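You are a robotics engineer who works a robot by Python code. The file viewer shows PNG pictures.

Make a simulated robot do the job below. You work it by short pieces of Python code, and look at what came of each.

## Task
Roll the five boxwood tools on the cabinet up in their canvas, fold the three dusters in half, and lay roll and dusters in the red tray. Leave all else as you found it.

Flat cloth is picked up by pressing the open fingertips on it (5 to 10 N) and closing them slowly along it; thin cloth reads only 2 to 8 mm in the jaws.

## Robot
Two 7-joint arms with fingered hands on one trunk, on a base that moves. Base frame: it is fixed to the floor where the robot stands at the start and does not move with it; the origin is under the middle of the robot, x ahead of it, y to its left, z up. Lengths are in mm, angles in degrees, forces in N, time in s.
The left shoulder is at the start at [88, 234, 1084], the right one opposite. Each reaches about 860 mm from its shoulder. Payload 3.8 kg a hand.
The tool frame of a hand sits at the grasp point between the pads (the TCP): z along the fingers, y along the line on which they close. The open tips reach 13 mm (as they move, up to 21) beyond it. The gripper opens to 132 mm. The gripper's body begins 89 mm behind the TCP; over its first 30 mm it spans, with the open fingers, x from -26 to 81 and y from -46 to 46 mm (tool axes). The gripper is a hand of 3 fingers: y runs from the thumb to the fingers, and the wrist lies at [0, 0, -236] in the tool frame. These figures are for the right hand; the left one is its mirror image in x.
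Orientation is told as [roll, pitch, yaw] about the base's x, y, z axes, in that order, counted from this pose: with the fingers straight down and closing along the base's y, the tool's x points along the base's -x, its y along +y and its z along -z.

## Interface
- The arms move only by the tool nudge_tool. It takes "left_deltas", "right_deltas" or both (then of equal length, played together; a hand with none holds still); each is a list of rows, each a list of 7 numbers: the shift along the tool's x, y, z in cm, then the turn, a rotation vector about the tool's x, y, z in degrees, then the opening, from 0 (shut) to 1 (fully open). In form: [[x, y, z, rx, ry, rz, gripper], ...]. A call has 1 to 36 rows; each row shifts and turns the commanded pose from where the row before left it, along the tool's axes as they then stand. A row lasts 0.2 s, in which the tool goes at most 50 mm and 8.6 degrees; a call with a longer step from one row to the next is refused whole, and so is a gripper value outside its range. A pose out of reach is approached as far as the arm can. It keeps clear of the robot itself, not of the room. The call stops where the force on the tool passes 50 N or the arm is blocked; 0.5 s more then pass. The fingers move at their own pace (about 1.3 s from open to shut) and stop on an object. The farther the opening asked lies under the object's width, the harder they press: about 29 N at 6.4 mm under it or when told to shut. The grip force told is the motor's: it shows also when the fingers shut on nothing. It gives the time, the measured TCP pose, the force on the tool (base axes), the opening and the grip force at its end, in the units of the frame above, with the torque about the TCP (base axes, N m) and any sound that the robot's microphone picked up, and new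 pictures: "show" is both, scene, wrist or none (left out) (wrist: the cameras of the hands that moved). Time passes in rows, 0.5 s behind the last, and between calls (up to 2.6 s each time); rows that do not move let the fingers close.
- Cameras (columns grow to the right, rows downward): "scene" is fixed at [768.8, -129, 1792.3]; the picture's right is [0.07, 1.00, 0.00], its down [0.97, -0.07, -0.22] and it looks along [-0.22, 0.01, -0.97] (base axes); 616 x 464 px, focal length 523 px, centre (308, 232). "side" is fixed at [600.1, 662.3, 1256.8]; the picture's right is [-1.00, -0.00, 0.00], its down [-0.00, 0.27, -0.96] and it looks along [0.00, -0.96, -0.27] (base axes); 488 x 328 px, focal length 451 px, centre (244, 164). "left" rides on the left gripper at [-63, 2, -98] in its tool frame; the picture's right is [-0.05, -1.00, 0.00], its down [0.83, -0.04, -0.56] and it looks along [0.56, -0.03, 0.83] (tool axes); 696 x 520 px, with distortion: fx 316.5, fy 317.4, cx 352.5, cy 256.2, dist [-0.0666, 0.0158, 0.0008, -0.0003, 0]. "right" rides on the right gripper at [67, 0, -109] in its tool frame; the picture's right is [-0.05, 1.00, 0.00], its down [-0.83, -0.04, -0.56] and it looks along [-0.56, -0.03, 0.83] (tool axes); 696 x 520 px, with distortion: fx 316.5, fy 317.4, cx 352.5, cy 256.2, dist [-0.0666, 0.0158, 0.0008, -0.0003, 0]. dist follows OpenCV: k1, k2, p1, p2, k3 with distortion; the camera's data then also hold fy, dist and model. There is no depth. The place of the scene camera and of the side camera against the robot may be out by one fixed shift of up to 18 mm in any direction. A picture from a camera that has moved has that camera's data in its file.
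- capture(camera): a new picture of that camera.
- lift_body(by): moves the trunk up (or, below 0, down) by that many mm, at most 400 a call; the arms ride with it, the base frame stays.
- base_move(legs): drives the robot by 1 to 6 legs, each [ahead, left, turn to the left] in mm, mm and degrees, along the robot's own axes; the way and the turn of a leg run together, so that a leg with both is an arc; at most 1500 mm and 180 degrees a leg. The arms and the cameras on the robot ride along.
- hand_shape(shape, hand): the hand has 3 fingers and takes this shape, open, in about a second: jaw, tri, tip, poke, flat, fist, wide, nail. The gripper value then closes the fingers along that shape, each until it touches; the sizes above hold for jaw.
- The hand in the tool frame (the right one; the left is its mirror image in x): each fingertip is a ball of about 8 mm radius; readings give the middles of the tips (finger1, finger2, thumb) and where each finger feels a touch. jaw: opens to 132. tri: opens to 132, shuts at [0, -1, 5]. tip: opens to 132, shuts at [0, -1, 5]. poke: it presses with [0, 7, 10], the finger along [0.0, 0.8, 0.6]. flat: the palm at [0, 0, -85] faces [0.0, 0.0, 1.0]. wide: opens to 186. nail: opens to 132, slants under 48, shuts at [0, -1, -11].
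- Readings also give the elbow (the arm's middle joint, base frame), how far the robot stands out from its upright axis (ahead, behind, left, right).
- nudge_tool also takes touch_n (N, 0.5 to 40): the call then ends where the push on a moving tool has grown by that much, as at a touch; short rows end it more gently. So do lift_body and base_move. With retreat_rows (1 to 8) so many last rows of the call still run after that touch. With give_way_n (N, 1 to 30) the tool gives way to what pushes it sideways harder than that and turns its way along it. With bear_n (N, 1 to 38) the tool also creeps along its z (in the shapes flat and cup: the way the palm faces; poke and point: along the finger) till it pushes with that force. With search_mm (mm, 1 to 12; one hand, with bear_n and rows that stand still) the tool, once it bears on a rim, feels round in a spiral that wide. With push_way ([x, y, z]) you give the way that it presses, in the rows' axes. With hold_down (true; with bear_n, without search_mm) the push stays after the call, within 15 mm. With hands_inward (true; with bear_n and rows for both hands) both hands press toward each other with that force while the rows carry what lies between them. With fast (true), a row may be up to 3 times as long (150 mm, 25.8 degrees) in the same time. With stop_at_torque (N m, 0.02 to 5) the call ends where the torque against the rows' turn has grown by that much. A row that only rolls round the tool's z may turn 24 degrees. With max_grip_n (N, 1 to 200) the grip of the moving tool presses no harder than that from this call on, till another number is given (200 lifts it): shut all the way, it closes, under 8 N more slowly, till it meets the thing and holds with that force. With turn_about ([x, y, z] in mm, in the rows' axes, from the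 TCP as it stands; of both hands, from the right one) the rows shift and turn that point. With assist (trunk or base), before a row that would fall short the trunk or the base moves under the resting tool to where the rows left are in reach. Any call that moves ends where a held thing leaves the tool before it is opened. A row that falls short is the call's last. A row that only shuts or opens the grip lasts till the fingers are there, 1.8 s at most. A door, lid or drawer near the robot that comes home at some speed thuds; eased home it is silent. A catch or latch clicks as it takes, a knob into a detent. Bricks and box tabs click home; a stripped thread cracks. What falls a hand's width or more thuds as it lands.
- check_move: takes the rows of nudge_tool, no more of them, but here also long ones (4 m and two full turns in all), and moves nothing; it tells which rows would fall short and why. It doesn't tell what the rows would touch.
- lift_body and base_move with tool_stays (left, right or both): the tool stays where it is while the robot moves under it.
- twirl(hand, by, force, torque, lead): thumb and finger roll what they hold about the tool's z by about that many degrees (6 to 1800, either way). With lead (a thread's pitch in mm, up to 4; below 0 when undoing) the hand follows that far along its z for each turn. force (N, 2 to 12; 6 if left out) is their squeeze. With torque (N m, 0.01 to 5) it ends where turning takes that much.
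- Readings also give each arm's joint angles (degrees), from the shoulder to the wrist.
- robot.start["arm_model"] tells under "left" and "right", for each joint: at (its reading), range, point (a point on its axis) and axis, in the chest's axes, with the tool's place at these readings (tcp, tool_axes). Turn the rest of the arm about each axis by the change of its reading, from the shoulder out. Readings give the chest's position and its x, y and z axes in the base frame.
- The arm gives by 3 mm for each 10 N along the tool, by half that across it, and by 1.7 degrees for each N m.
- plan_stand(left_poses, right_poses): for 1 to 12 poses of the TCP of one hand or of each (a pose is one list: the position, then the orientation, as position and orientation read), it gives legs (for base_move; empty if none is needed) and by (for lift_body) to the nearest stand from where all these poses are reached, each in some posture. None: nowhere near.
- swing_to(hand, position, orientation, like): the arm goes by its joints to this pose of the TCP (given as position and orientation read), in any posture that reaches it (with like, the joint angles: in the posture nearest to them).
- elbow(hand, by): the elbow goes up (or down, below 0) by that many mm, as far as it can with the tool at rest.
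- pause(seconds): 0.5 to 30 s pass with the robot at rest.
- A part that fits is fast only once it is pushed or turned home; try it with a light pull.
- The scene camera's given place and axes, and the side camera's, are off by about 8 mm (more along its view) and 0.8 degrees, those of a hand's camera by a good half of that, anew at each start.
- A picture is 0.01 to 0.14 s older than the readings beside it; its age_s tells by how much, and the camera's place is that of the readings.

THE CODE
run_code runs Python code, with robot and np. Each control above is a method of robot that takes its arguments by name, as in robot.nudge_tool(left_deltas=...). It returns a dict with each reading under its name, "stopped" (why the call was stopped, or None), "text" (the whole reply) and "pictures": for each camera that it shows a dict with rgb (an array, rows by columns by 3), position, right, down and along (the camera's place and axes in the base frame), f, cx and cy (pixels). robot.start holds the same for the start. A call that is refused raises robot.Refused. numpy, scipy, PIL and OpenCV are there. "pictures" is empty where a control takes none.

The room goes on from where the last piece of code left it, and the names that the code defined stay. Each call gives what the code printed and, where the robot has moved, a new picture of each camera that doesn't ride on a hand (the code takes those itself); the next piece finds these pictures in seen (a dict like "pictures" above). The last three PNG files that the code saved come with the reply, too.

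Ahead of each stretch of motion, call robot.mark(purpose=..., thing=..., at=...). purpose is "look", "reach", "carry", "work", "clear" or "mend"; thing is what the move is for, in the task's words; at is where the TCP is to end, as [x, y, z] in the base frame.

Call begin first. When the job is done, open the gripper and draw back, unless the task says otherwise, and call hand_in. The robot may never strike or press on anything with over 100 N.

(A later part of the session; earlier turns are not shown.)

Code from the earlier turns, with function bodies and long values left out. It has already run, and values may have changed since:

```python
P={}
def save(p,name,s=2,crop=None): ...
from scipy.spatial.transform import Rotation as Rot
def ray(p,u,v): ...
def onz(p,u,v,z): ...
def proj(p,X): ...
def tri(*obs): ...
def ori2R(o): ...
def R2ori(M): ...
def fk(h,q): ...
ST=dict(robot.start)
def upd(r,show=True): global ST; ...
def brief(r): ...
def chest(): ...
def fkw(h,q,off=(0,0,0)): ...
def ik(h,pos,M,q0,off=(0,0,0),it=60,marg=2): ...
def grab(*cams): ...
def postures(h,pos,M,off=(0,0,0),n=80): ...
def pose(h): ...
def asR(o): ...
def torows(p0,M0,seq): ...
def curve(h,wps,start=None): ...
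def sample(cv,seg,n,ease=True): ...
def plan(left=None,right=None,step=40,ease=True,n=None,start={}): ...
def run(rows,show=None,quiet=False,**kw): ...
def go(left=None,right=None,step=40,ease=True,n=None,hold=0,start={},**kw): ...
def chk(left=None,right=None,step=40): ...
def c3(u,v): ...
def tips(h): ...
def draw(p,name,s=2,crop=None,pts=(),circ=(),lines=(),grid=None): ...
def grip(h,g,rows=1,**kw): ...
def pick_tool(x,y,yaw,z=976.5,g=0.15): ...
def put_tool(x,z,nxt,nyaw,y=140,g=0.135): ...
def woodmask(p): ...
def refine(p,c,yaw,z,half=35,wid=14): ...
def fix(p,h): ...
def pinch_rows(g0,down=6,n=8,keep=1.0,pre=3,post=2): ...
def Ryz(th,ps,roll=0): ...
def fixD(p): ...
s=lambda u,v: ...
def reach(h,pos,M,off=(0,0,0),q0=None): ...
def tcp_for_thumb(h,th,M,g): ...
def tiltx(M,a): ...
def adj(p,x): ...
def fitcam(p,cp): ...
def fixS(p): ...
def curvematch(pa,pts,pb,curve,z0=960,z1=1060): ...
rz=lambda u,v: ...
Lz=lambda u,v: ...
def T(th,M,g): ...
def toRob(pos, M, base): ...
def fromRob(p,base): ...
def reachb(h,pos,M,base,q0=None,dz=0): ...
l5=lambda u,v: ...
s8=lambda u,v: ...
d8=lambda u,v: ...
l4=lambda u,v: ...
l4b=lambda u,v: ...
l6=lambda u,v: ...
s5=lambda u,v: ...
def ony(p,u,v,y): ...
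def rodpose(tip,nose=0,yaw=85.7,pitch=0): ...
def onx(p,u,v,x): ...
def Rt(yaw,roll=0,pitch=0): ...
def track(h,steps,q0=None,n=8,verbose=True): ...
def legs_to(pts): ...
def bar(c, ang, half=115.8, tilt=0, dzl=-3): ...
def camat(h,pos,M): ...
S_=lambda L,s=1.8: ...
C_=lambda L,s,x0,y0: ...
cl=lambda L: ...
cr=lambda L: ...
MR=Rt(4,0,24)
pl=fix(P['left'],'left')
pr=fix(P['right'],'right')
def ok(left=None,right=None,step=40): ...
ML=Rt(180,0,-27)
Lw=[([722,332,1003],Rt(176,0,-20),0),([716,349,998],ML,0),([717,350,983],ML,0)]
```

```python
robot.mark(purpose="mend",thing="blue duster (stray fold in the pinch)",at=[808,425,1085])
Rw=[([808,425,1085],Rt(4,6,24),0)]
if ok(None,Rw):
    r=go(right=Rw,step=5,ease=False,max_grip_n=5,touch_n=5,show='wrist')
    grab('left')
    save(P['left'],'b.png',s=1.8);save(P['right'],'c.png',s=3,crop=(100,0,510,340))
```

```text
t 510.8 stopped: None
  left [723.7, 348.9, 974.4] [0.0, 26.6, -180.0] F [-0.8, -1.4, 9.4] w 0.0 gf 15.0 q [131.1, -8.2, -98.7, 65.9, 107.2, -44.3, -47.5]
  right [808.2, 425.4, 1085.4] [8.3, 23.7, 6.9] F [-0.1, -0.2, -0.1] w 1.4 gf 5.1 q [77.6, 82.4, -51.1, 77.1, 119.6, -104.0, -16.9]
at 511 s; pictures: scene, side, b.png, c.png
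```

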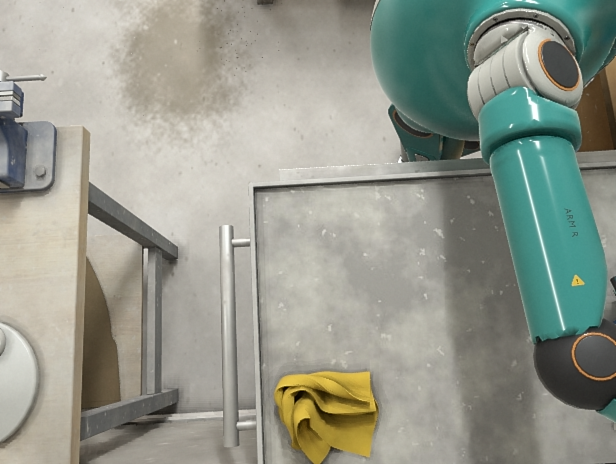

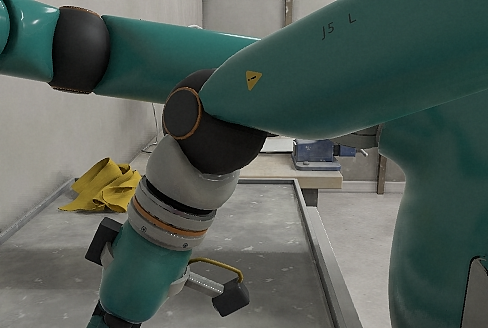

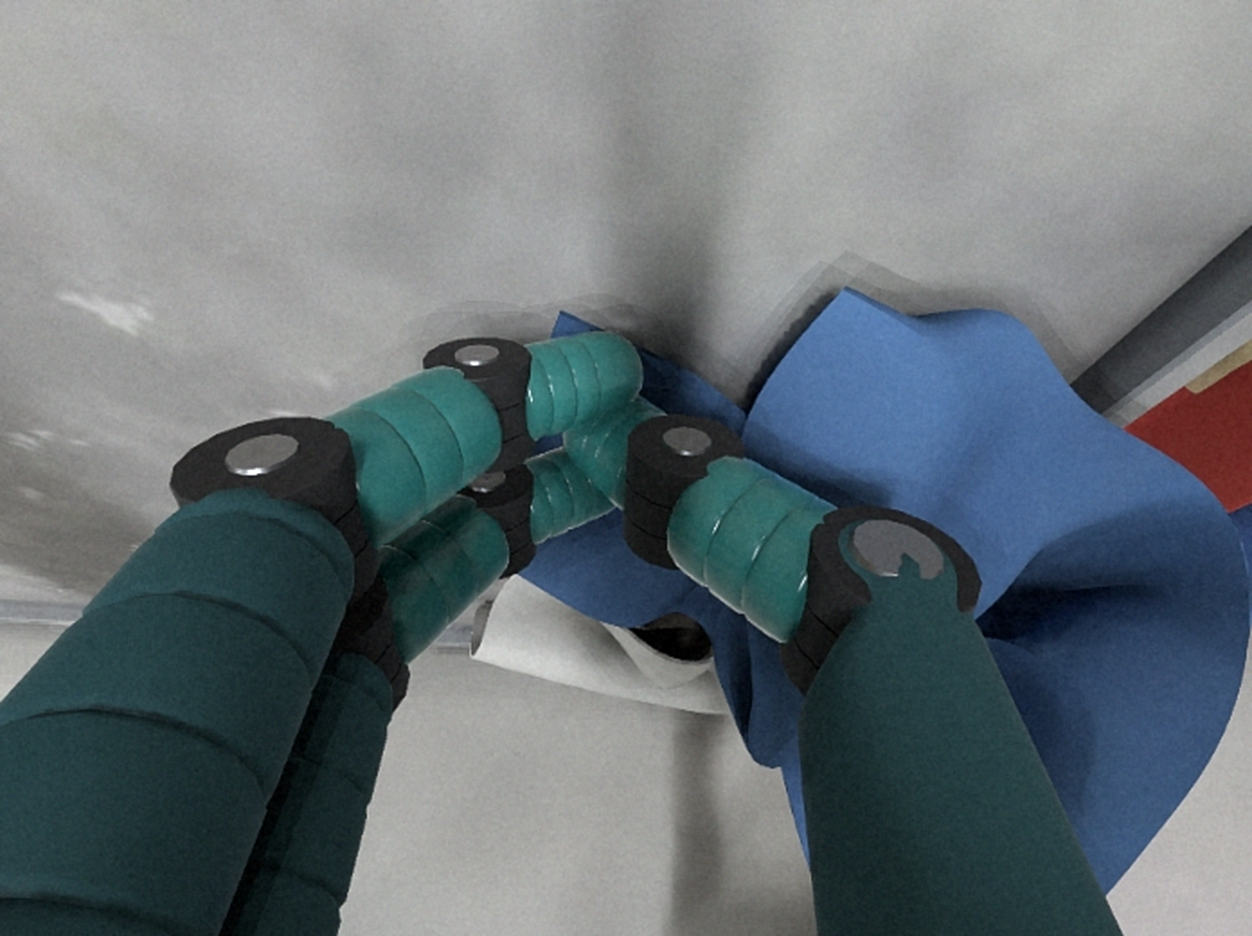

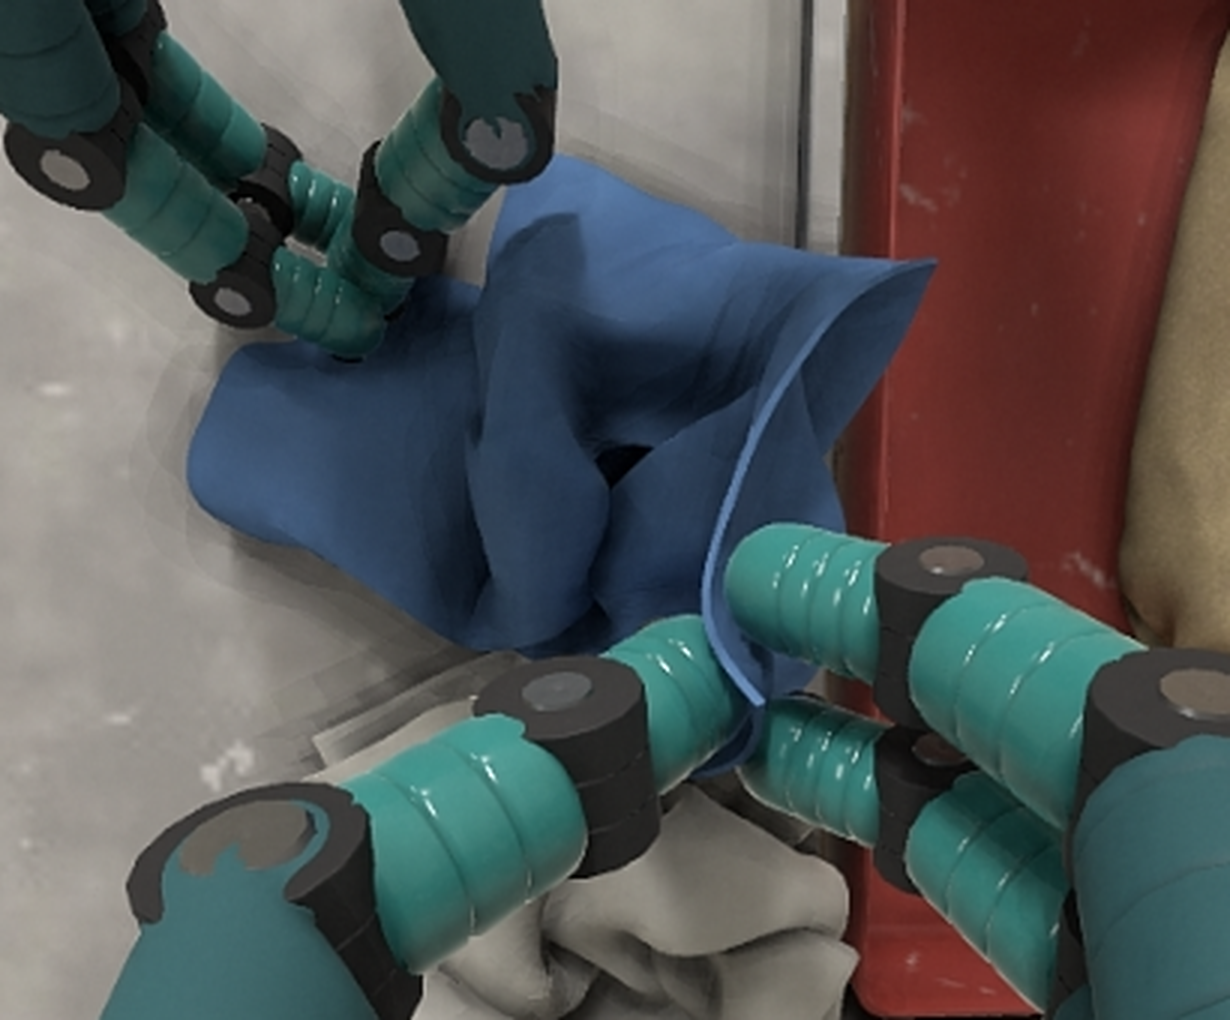

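```python
pl=fix(P['left'],'left');pr=fix(P['right'],'right')
for n_,uv in [('A',(846,288)),('e1',(920,315)),('e1',(1000,312)),('e2',(790,345)),('e2',(750,410))]: print(n_,[onz(pl,*S_([uv])[0],z).round().tolist() for z in (960,968,976)])
eL=S_([(750,410),(790,345),(846,288),(920,315),(1000,312),(1040,345),(1075,395),(1180,470),(1245,545)])
eR=C_([(490,290),(492,240),(505,190),(545,152),(590,163),(660,205),(735,240),(850,258),(935,263)],3,100,0)
_=curvematch(pl,eL,pr,eR,955,1050)
for yaw in (120,135,150):
    print(yaw,reach('left',[700,392,975],Rt(yaw)),reach('left',[660,392,975],Rt(yaw)))
```

```text
A [[695.0, 388.0, 960.0], [688.0, 384.0, 968.0], [681.0, 380.0, 976.0]]
e1 [[700.0, 403.0, 960.0], [692.0, 397.0, 968.0], [684.0, 392.0, 976.0]]
e1 [[698.0, 417.0, 960.0], [690.0, 409.0, 968.0], [683.0, 402.0, 976.0]]
e2 [[709.0, 383.0, 960.0], [701.0, 379.0, 968.0], [692.0, 376.0, 976.0]]
e2 [[730.0, 380.0, 960.0], [719.0, 377.0, 968.0], [708.0, 374.0, 976.0]]
[416. 228.] [722. 378. 966.] 0.4
[439. 191.] [704. 381. 965.] 0.4
[470. 160.] [695. 388. 960.] 0.5
[511. 175.] [696. 400. 964.] 0.4
[555. 173.] [703. 421. 955.] 0.8
[578. 191.] [708. 432. 957.] 0.5
[597. 219.] [713. 440. 965.] 0.4
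[655. 261.] [719. 462. 977.] 0.3
[691. 303.] [723. 474. 990.] 0.2
120 (np.float64(12.7), [123.0, -21.0, -90.0, 27.0, 118.0, -83.0, -138.0]) (np.float64(0.2), [123.0, -12.0, -89.0, 47.0, 116.0, -80.0, -129.0])
135 (np.float64(12.7), [123.0, -21.0, -90.0, 27.0, 118.0, -83.0, -123.0]) (np.float64(0.0), [124.0, -12.0, -90.0, 47.0, 118.0, -79.0, -114.0])
150 (np.float64(12.7), [123.0, -21.0, -90.0, 27.0, 118.0, -83.0, -108.0]) (np.float64(0.1), [124.0, -12.0, -92.0, 47.0, 119.0, -78.0, -99.0])
at 511 s; pictures: none, as the robot has not moved
```

```python
for B1 in [(252,245,48),(252,245,42),(255,245,36)]:
    print('--',B1)
    for h,pos,M in [('left',[712,396,973],Rt(120)),('left',[680,300,973],Rt(150)),('left',[580,640,1130],Rt(180,20)),('left',[580,640,870],Rt(180,20)),('left',[580,505,990],Rt(180,10)),
                    ('right',[830,640,1130],Rt(0,25)),('right',[830,640,870],Rt(0,20)),('right',[830,505,990],Rt(0,10)),('right',[880,380,975],Rt(0)),('right',[860,-40,975],Rt(-60))]:
        print(h,pos,reachb(h,pos,M,B1))
```

```text
-- (252, 245, 48)
left [712, 396, 973] (np.float64(0.1), [119.0, -13.0, -92.0, 31.0, 116.0, -84.0, -133.0], [420.0, 458.0, 1230.0])
left [680, 300, 973] (np.float64(0.0), [126.0, -14.0, -92.0, 46.0, 121.0, -78.0, -88.0], [418.0, 436.0, 1257.0])
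left [580, 640, 1130] (np.float64(0.2), [136.0, 31.0, -107.0, 77.0, 115.0, -82.0, -74.0], [287.0, 602.0, 1397.0])
left [580, 640, 870] (np.float64(0.0), [120.0, 17.0, -124.0, 81.0, 104.0, -55.0, -58.0], [355.0, 606.0, 1283.0])
left [580, 505, 990] (np.float64(0.0), [130.0, 20.0, -107.0, 89.0, 117.0, -66.0, -55.0], [338.0, 583.0, 1353.0])
right [830, 640, 1130] (np.float64(0.0), [101.0, 43.0, -57.0, 47.0, 91.0, -85.0, -16.0], [721.0, 278.0, 1251.0])
right [830, 640, 870] (np.float64(0.0), [81.0, 35.0, -64.0, 44.0, 85.0, -66.0, -19.0], [714.0, 285.0, 1125.0])
right [830, 505, 990] (np.float64(0.1), [84.0, 60.0, -61.0, 78.0, 90.0, -86.0, -6.0], [767.0, 173.0, 1193.0])
right [880, 380, 975] (np.float64(0.0), [78.0, 72.0, -60.0, 81.0, 91.0, -93.0, -15.0], [773.0, 101.0, 1198.0])
right [860, -40, 975] (np.float64(0.1), [45.0, 133.0, -77.0, 102.0, 127.0, -57.0, -9.0], [610.0, -112.0, 1360.0])
-- (252, 245, 42)
left [712, 396, 973] (np.float64(0.2), [118.0, -2.0, -94.0, 46.0, 116.0, -80.0, -125.0], [434.0, 499.0, 1248.0])
left [680, 300, 973] (np.float64(0.0), [125.0, -6.0, -94.0, 55.0, 121.0, -75.0, -82.0], [435.0, 460.0, 1270.0])
left [580, 640, 1130] (np.float64(0.0), [137.0, 38.0, -110.0, 84.0, 115.0, -82.0, -70.0], [292.0, 621.0, 1407.0])
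left [580, 640, 870] (np.float64(0.2), [121.0, 23.0, -128.0, 88.0, 103.0, -53.0, -52.0], [371.0, 618.0, 1298.0])
left [580, 505, 990] (np.float64(0.0), [131.0, 26.0, -110.0, 95.0, 116.0, -65.0, -50.0], [351.0, 597.0, 1363.0])
right [830, 640, 1130] (np.float64(0.2), [107.0, 29.0, -58.0, 27.0, 91.0, -84.0, -26.0], [674.0, 298.0, 1263.0])
right [830, 640, 870] (np.float64(0.1), [88.0, 18.0, -63.0, 20.0, 88.0, -66.0, -33.0], [657.0, 319.0, 1135.0])
right [830, 505, 990] (np.float64(0.4), [88.0, 50.0, -63.0, 69.0, 89.0, -86.0, -11.0], [746.0, 178.0, 1191.0])
right [880, 380, 975] (np.float64(0.1), [83.0, 61.0, -62.0, 74.0, 89.0, -94.0, -18.0], [758.0, 108.0, 1191.0])
right [860, -40, 975] (np.float64(0.0), [47.0, 125.0, -68.0, 99.0, 120.0, -63.0, -2.0], [606.0, -143.0, 1332.0])
-- (255, 245, 36)
left [712, 396, 973] (np.float64(0.0), [117.0, 8.0, -96.0, 58.0, 116.0, -77.0, -118.0], [451.0, 531.0, 1265.0])
left [680, 300, 973] (np.float64(0.3), [124.0, 2.0, -97.0, 64.0, 121.0, -72.0, -76.0], [454.0, 481.0, 1285.0])
left [580, 640, 1130] (np.float64(0.1), [139.0, 46.0, -113.0, 92.0, 115.0, -81.0, -66.0], [299.0, 639.0, 1415.0])
left [580, 640, 870] (np.float64(0.0), [122.0, 29.0, -132.0, 95.0, 101.0, -50.0, -46.0], [392.0, 626.0, 1315.0])
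left [580, 505, 990] (np.float64(0.1), [132.0, 33.0, -113.0, 102.0, 116.0, -63.0, -46.0], [367.0, 609.0, 1375.0])
right [830, 640, 1130] (np.float64(16.5), [111.0, 23.0, -69.0, 24.0, 102.0, -81.0, -28.0], [653.0, 286.0, 1269.0])
right [830, 640, 870] (np.float64(28.0), [93.0, 6.0, -72.0, 4.0, 100.0, -65.0, -42.0], [611.0, 328.0, 1138.0])
right [830, 505, 990] (np.float64(0.0), [92.0, 39.0, -64.0, 60.0, 88.0, -87.0, -15.0], [723.0, 186.0, 1193.0])
right [880, 380, 975] (np.float64(0.4), [87.0, 51.0, -64.0, 66.0, 87.0, -94.0, -22.0], [741.0, 116.0, 1189.0])
right [860, -40, 975] (np.float64(0.0), [50.0, 115.0, -60.0, 97.0, 112.0, -71.0, 3.0], [605.0, -171.0, 1297.0])
at 511 s; pictures: none, as the robot has not moved
```

```python
robot.mark(purpose="reach",thing="blue duster (second corner)",at=[690,392,1020])
Lw=[([712,350,998],Rt(178,0,-24),0.05),([686,388,1022],Rt(150,0,-14),0.25)]
if ok(Lw):
    p,M=pose('right')
    r=go(left=Lw,right=[(p,M,0)],step=25,max_grip_n=12,quiet=True)
    r=robot.base_move(legs=legs_to([(252,243,45)]),tool_stays='both');upd(r)
    print(ST['robot x, y, heading'])
    Lw=[([706,393,1008],Rt(122),0.25)]
    if ok(Lw):
        r=go(left=Lw,step=25,show='wrist');grab('right')
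        pl=fix(P['left'],'left');pr=fix(P['right'],'right')
        draw(pl,'b.png',s=1.8,grid=(962,range(650,801,25),range(300,451,25)));draw(pr,'c.png',s=3,crop=(100,0,510,340))
```

```text
t 516.0 stopped: None
  left [685.7, 387.2, 1017.5] [-7.3, 12.3, 148.8] F [0.0, -0.2, -0.1] w 33.6 gf 0.0 q [126.9, 11.9, -95.2, 77.0, 111.0, -61.4, -78.1]
  right [808.8, 424.5, 1085.6] [8.2, 23.5, 6.7] F [0.0, 0.0, 0.1] w 0.7 gf 12.1 q [89.1, 59.2, -54.1, 60.9, 111.1, -109.3, -21.4]
[249.2, 241.3, 45.1]
t 518.2 stopped: None
  left [705.8, 392.1, 1008.6] [0.0, -0.1, 122.0] F [0.2, -0.3, 0.1] w 33.6 gf 0.0 q [121.0, -3.9, -89.1, 42.5, 115.7, -84.5, -124.5]
  right [809.1, 424.0, 1085.5] [8.2, 23.5, 6.7] F [0.0, 0.1, -0.1] w 0.7 gf 12.0 q [89.1, 59.2, -54.1, 61.0, 111.1, -109.3, -21.4]
at 518 s; pictures: scene, side, b.png, c.png
```

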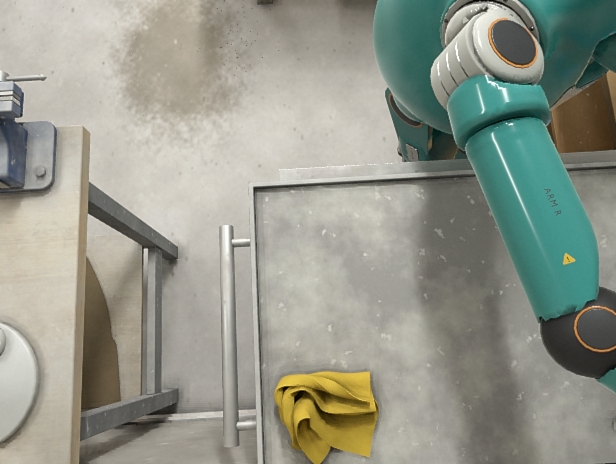

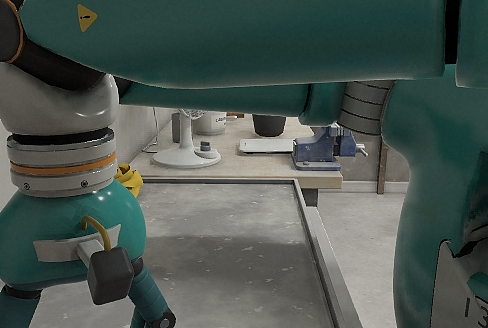

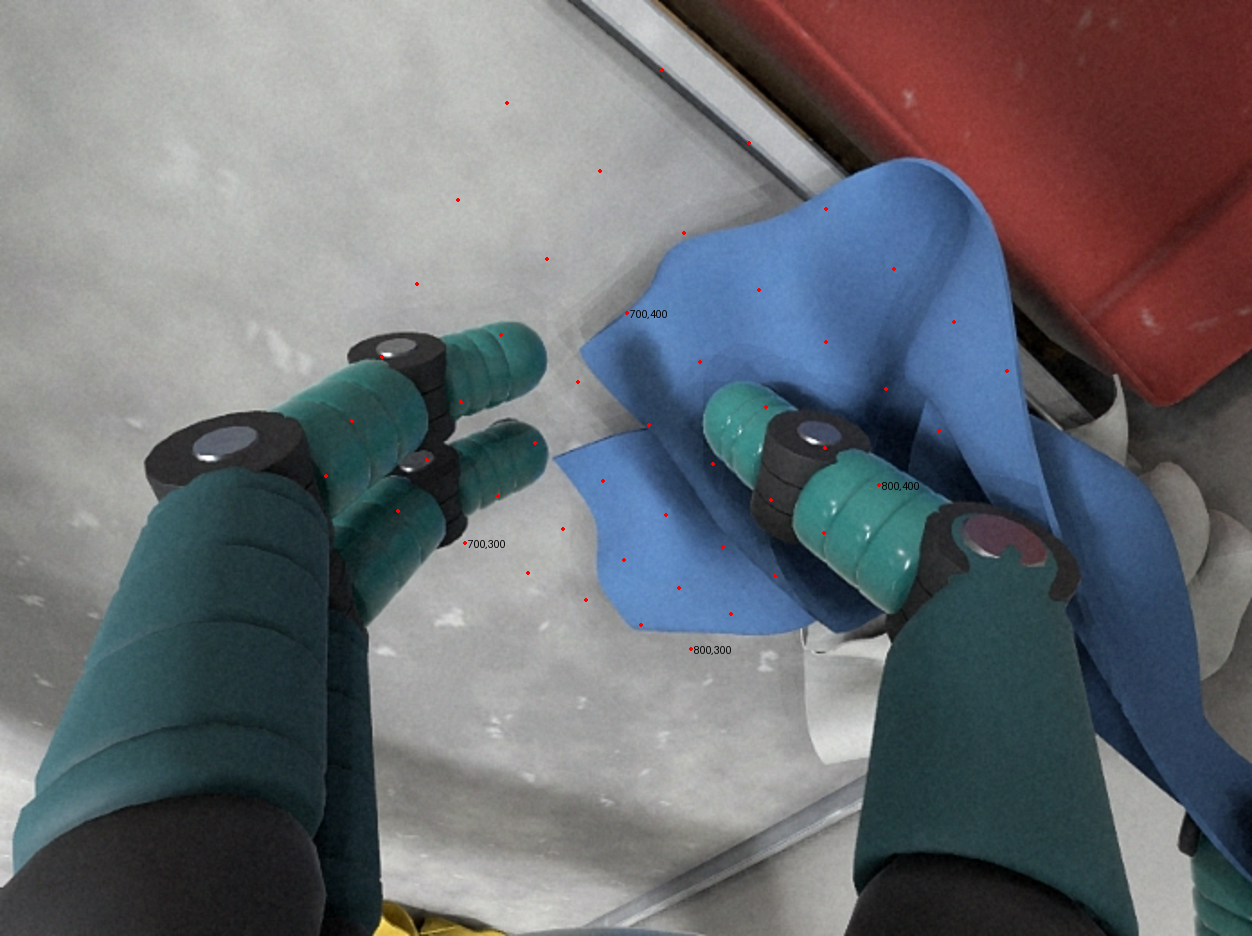

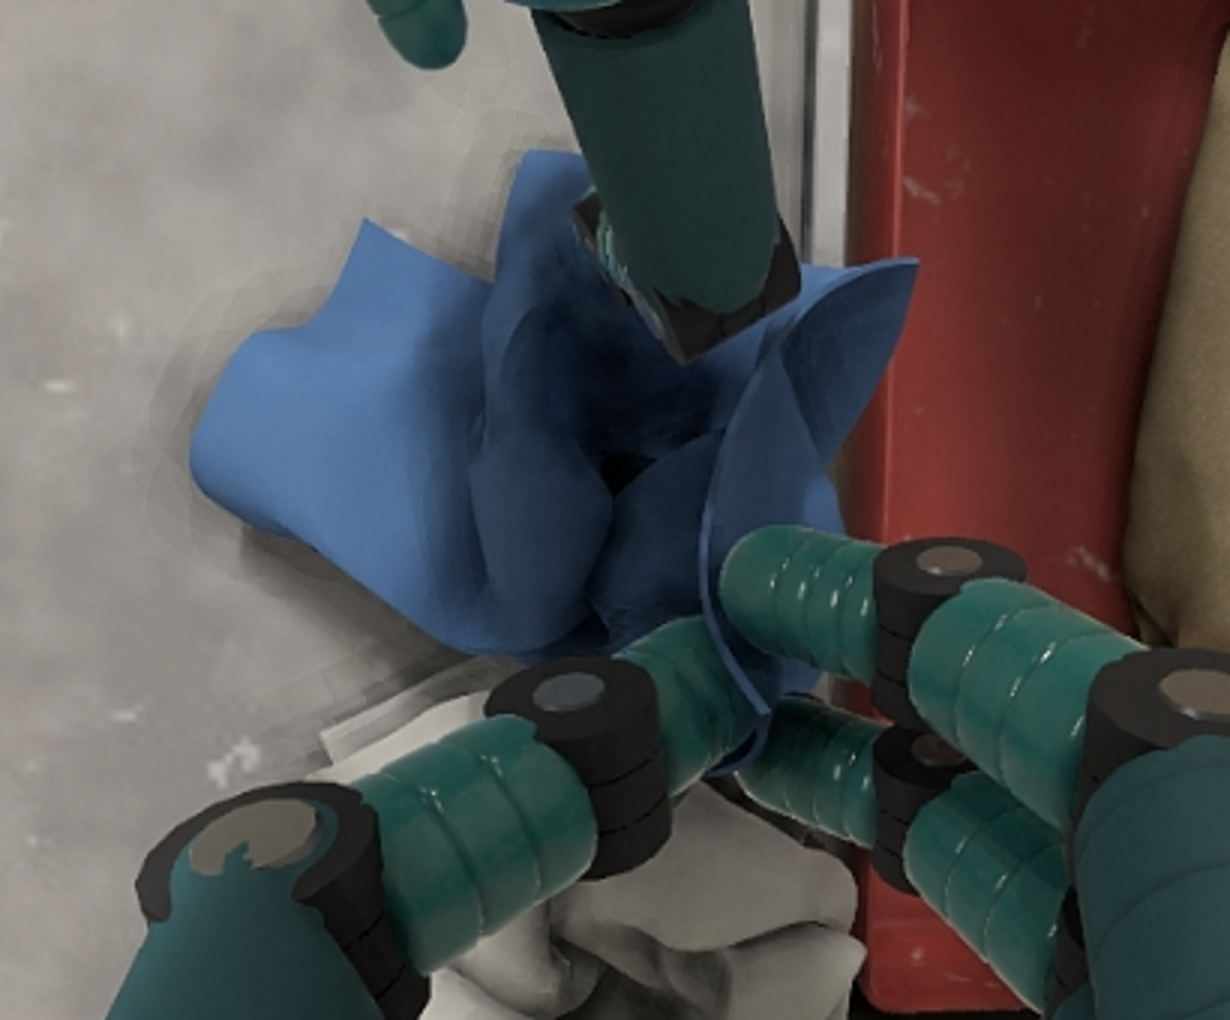

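```python
print(tri((pl,*S_([(582,350)])[0]),(pr,*C_([(528,151)],3,100,0)[0])))
def Rc(yaw,t=0,s=0):
    # tilt t about the tool's x (t>0: thumb lower), s about the tool's y
    return ori2R([0,0,yaw])@Rot.from_euler('xy',[t,s],degrees=True).as_matrix()
for t in (3,-3): print(t,(Rc(133,t)@[0,-20,4])[2]-(Rc(133,t)@[0,20,4])[2])
```

```text
(array([695.5, 385. , 964.5]), [0.0, 0.0])
3 2.093438249717754
-3 -2.093438249717754
at 518 s; pictures: none, as the robot has not moved
```

```python
def Rc(yaw,t=0,s=0):
    # tilt t about the tool's x (t>0: thumb lower), s about the tool's y
    return ori2R([0,0,yaw])@Rot.from_euler('xy',[-t,s],degrees=True).as_matrix()
robot.mark(purpose="reach",thing="blue duster (second corner)",at=[705,394,973])
ML=Rc(132,3)
Lw=[([704,394,995],ML,0.22),([704.5,394,976],ML,0.22)]
if ok(Lw):
    r=go(left=Lw,step=12,show='wrist');grab('right');print(tips('left').round())
    save(P['left'],'b.png',s=3.5,crop=(200,90,520,360));save(P['right'],'c.png',s=4,crop=(160,0,440,200))
```

```text
t 520.2 stopped: None
  left [705.2, 394.3, 975.6] [3.2, 0.2, 131.7] F [0.1, -0.2, -0.3] w 27.6 gf 0.1 q [117.6, -6.6, -91.8, 37.6, 118.3, -83.9, -118.5]
  right [809.1, 424.3, 1085.2] [8.2, 23.5, 6.7] F [0.0, 0.0, 0.0] w 0.7 gf 12.5 q [89.0, 59.1, -54.1, 60.8, 111.1, -109.2, -21.5]
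[[680. 388. 971.]
 [696. 370. 972.]
 [723. 409. 970.]]
at 520 s; pictures: scene, side, b.png, c.png
```

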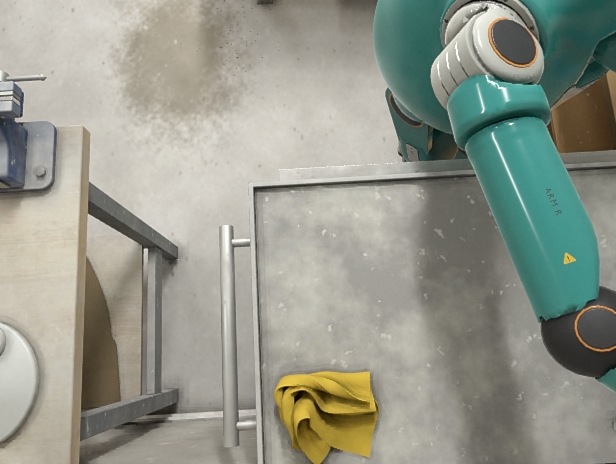

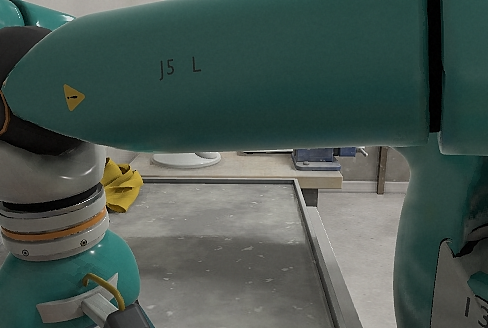

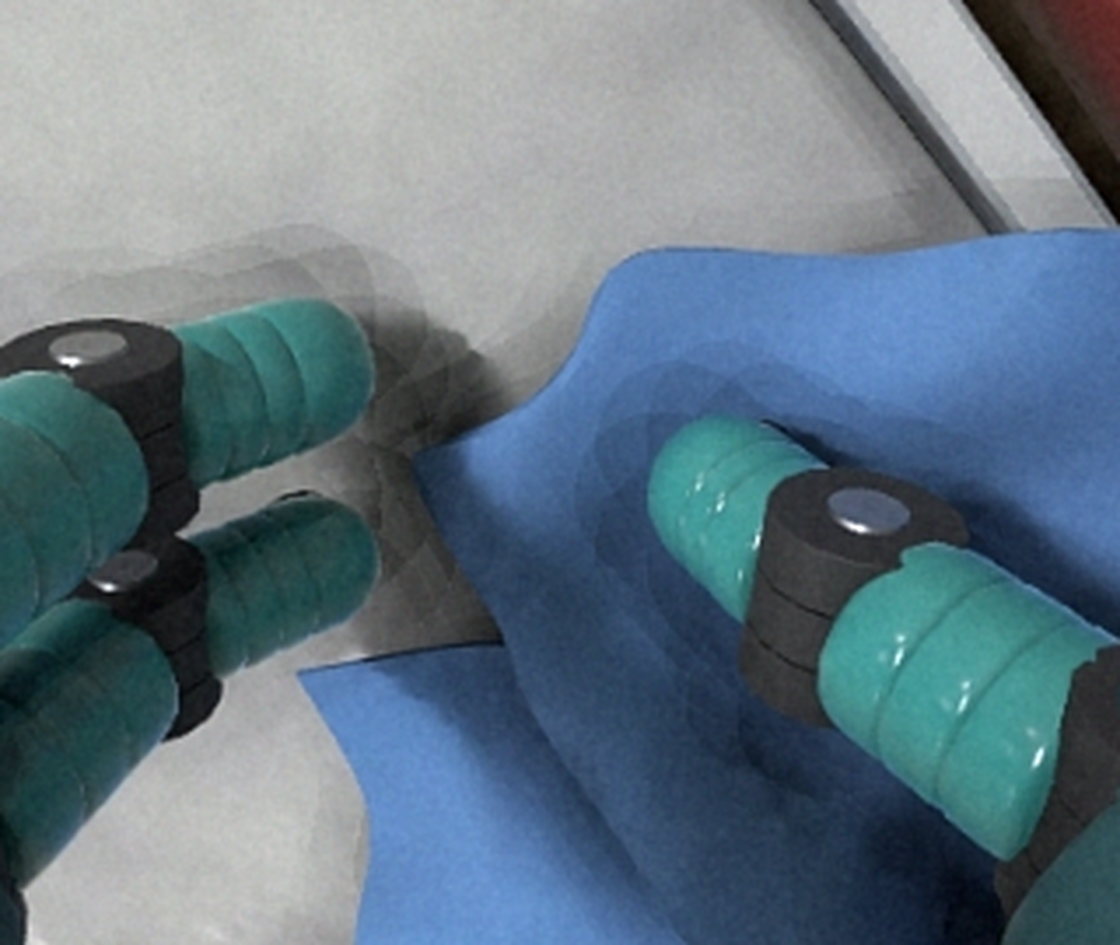

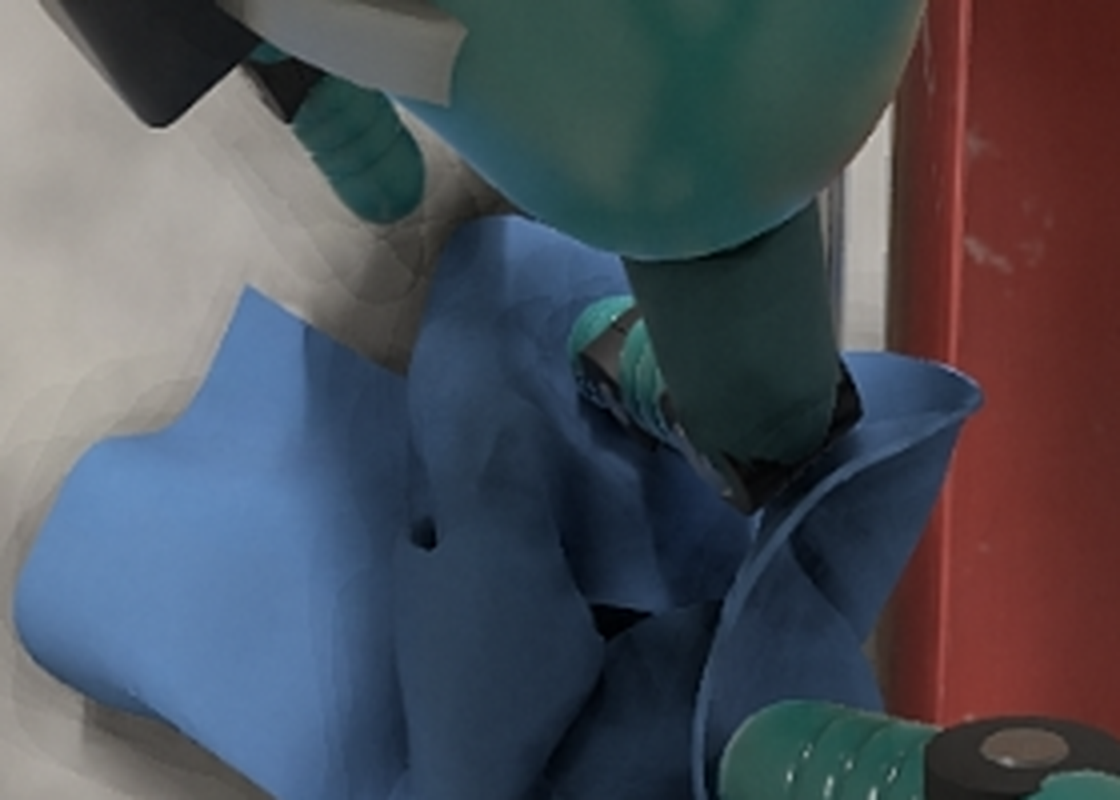

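```python
robot.mark(purpose="reach",thing="blue duster (second corner)",at=[697,386,972])
rows=pinch_rows(0.22,down=3,n=7,keep=0.75,pre=2,post=1)
r=run({'left':rows},bear_n=4.5,max_grip_n=12,show='wrist')
save(P['left'],'a.png',s=3.5,crop=(200,90,520,360))
robot.mark(purpose="work",thing="blue duster (draw it open)",at=[680,392,1020])
r=go(left=[([694,388,995],Rc(135,1),0),([678,392,1020],Rc(145,0),0)],step=14,show='wrist');grab('right')
save(P['left'],'b.png',s=1.8);save(P['right'],'c.png',s=3,crop=(100,0,510,340))
```

```text
t 523.3 stopped: None
  left [696.9, 387.2, 969.4] [2.9, 0.3, 132.3] F [0.7, 0.5, 6.3] w 6.2 gf 12.0 q [117.3, -4.4, -91.6, 44.0, 117.2, -81.6, -114.1]
  right [808.8, 424.1, 1085.3] [8.2, 23.5, 6.6] F [0.0, 0.1, -0.1] w 0.7 gf 12.1 q [88.9, 59.1, -54.2, 60.8, 111.1, -109.3, -21.5]
t 525.1 stopped: None
  left [677.5, 391.9, 1017.7] [0.3, -0.2, 144.8] F [0.0, 0.0, -0.5] w 0.7 gf 12.0 q [122.5, 3.4, -89.9, 56.9, 117.3, -81.5, -95.2]
  right [808.9, 424.2, 1085.6] [8.2, 23.5, 6.7] F [-0.2, 0.1, 0.2] w 0.7 gf 11.9 q [89.0, 59.1, -54.1, 60.8, 111.1, -109.3, -21.4]
at 525 s; pictures: scene, side, a.png, b.png, c.png
```

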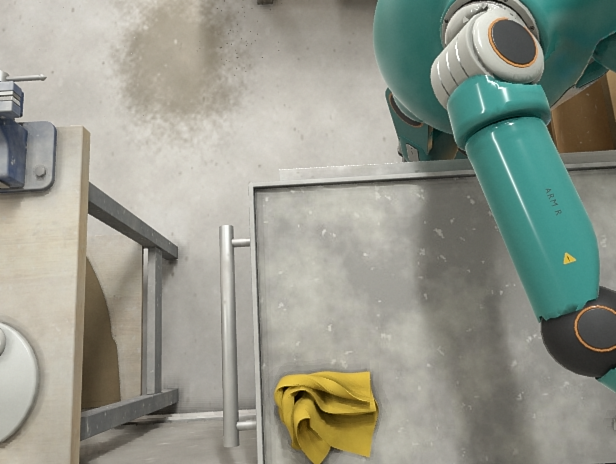

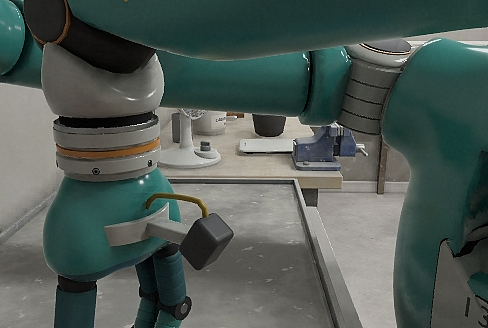

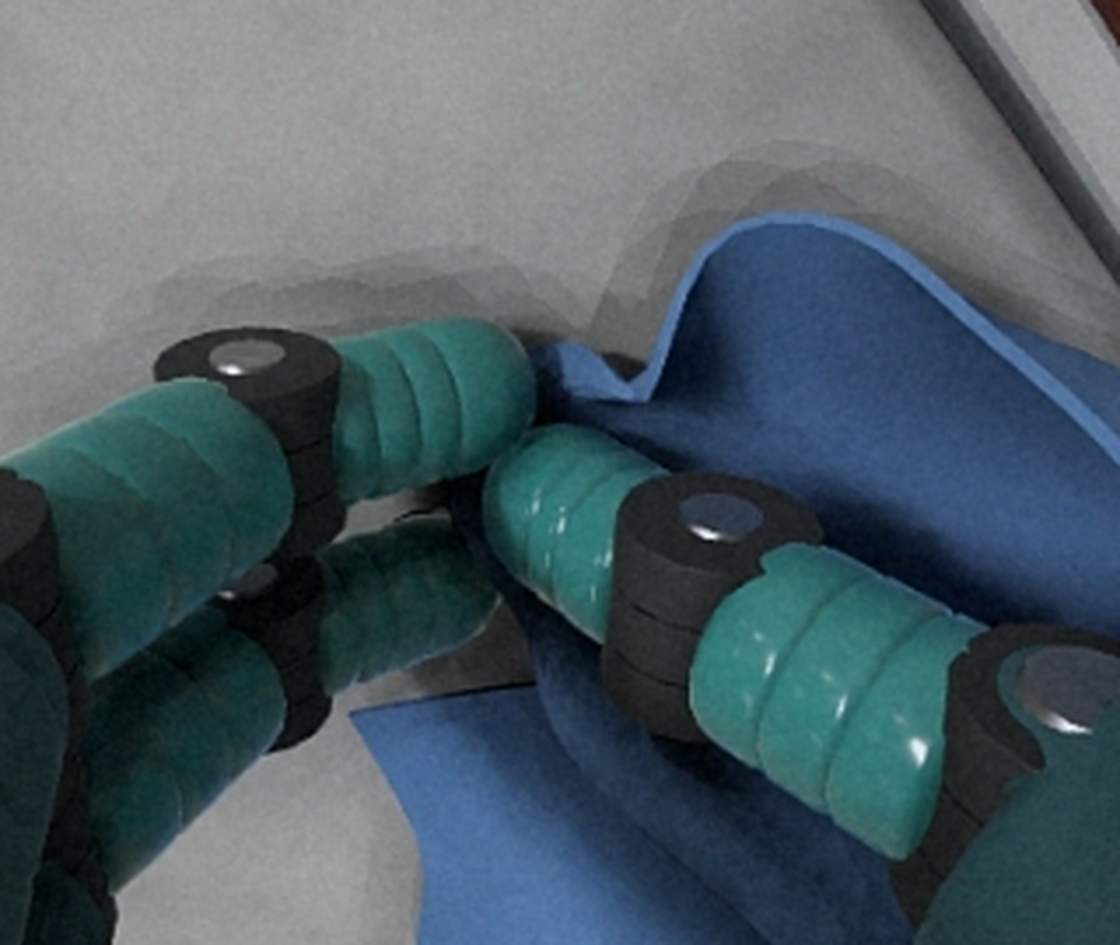

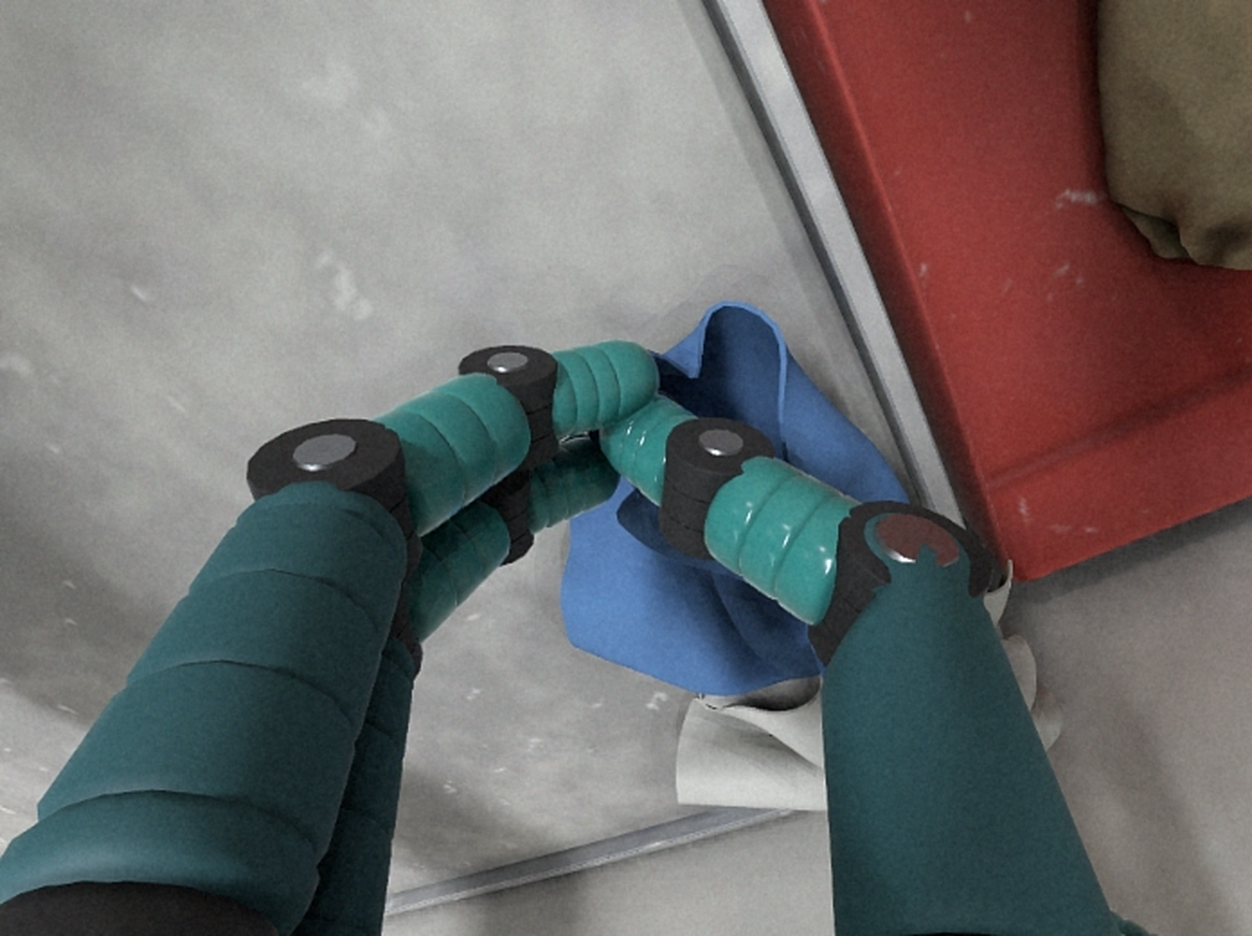

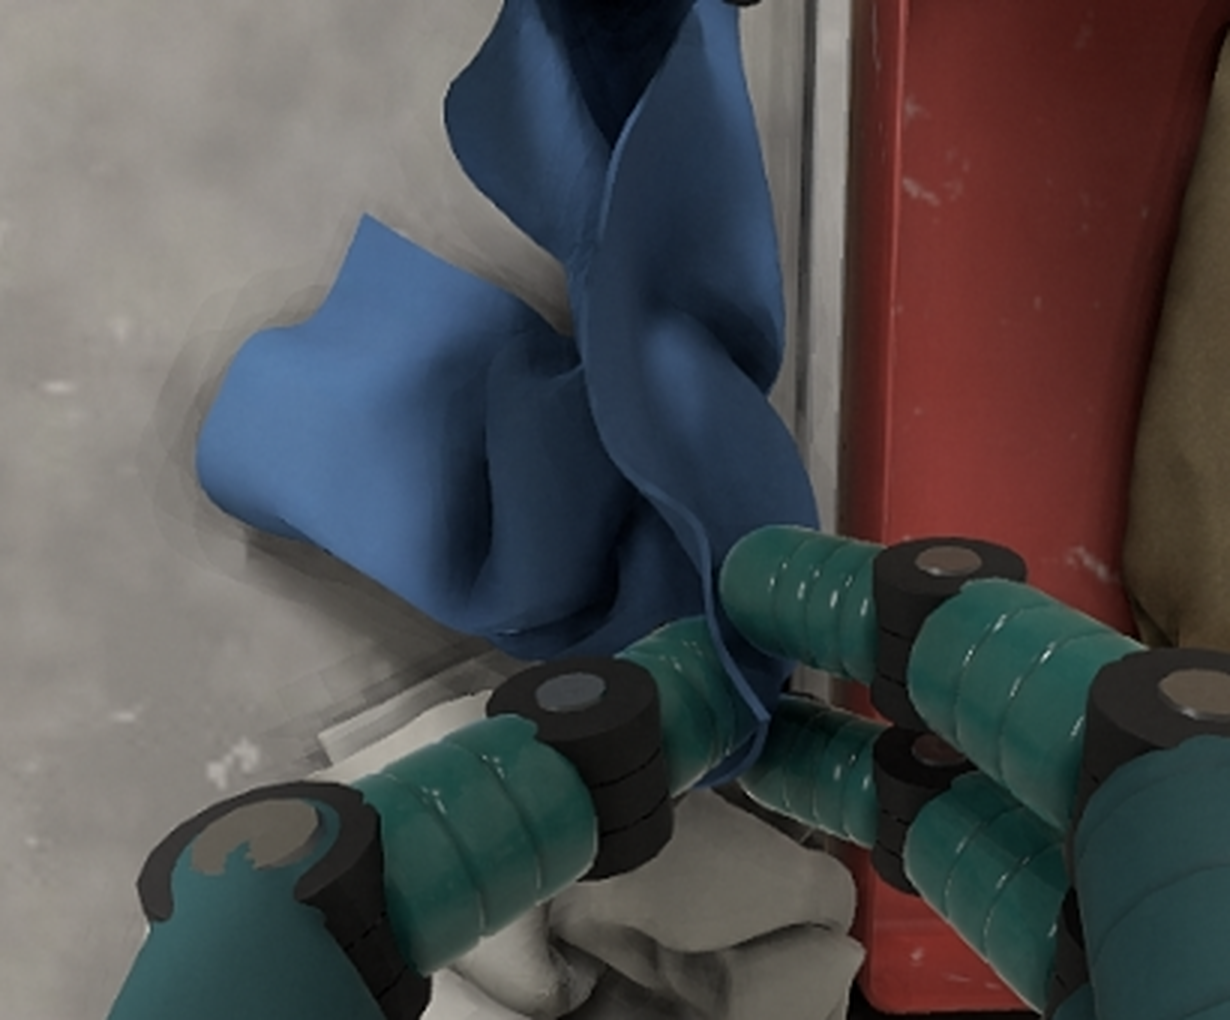

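```python
robot.mark(purpose="work",thing="blue duster (draw it open)",at=[815,440,1130])
Lw=[([645,410,1075],Rt(125,6),0),([615,440,1128],Rt(105,14),0)]
Rw=[([812,428,1100],Rt(2,12,14),0),([815,440,1130],Rt(0,20,4),0)]
if ok(Lw,Rw):
    r=go(left=Lw,right=Rw,step=20,hold=2,show='both');grab('side')
    save(P['left'],'b.png',s=1.8);save(P['right'],'c.png',s=1.8);save(P['side'],'a.png',s=2.5)
```

```text
t 528.5 stopped: None
  left [614.5, 439.1, 1128.4] [-3.8, -13.7, 105.2] F [0.5, -0.6, 0.1] w 0.0 gf 12.1 q [133.7, 16.6, -86.5, 74.3, 114.3, -93.1, -127.6]
  right [815.1, 439.9, 1130.0] [20.1, 3.9, 1.3] F [-0.3, 0.0, 0.0] w 0.7 gf 11.9 q [87.7, 70.3, -48.7, 85.4, 102.2, -92.7, -7.5]
at 529 s; pictures: scene, side, b.png, c.png, a.png
```

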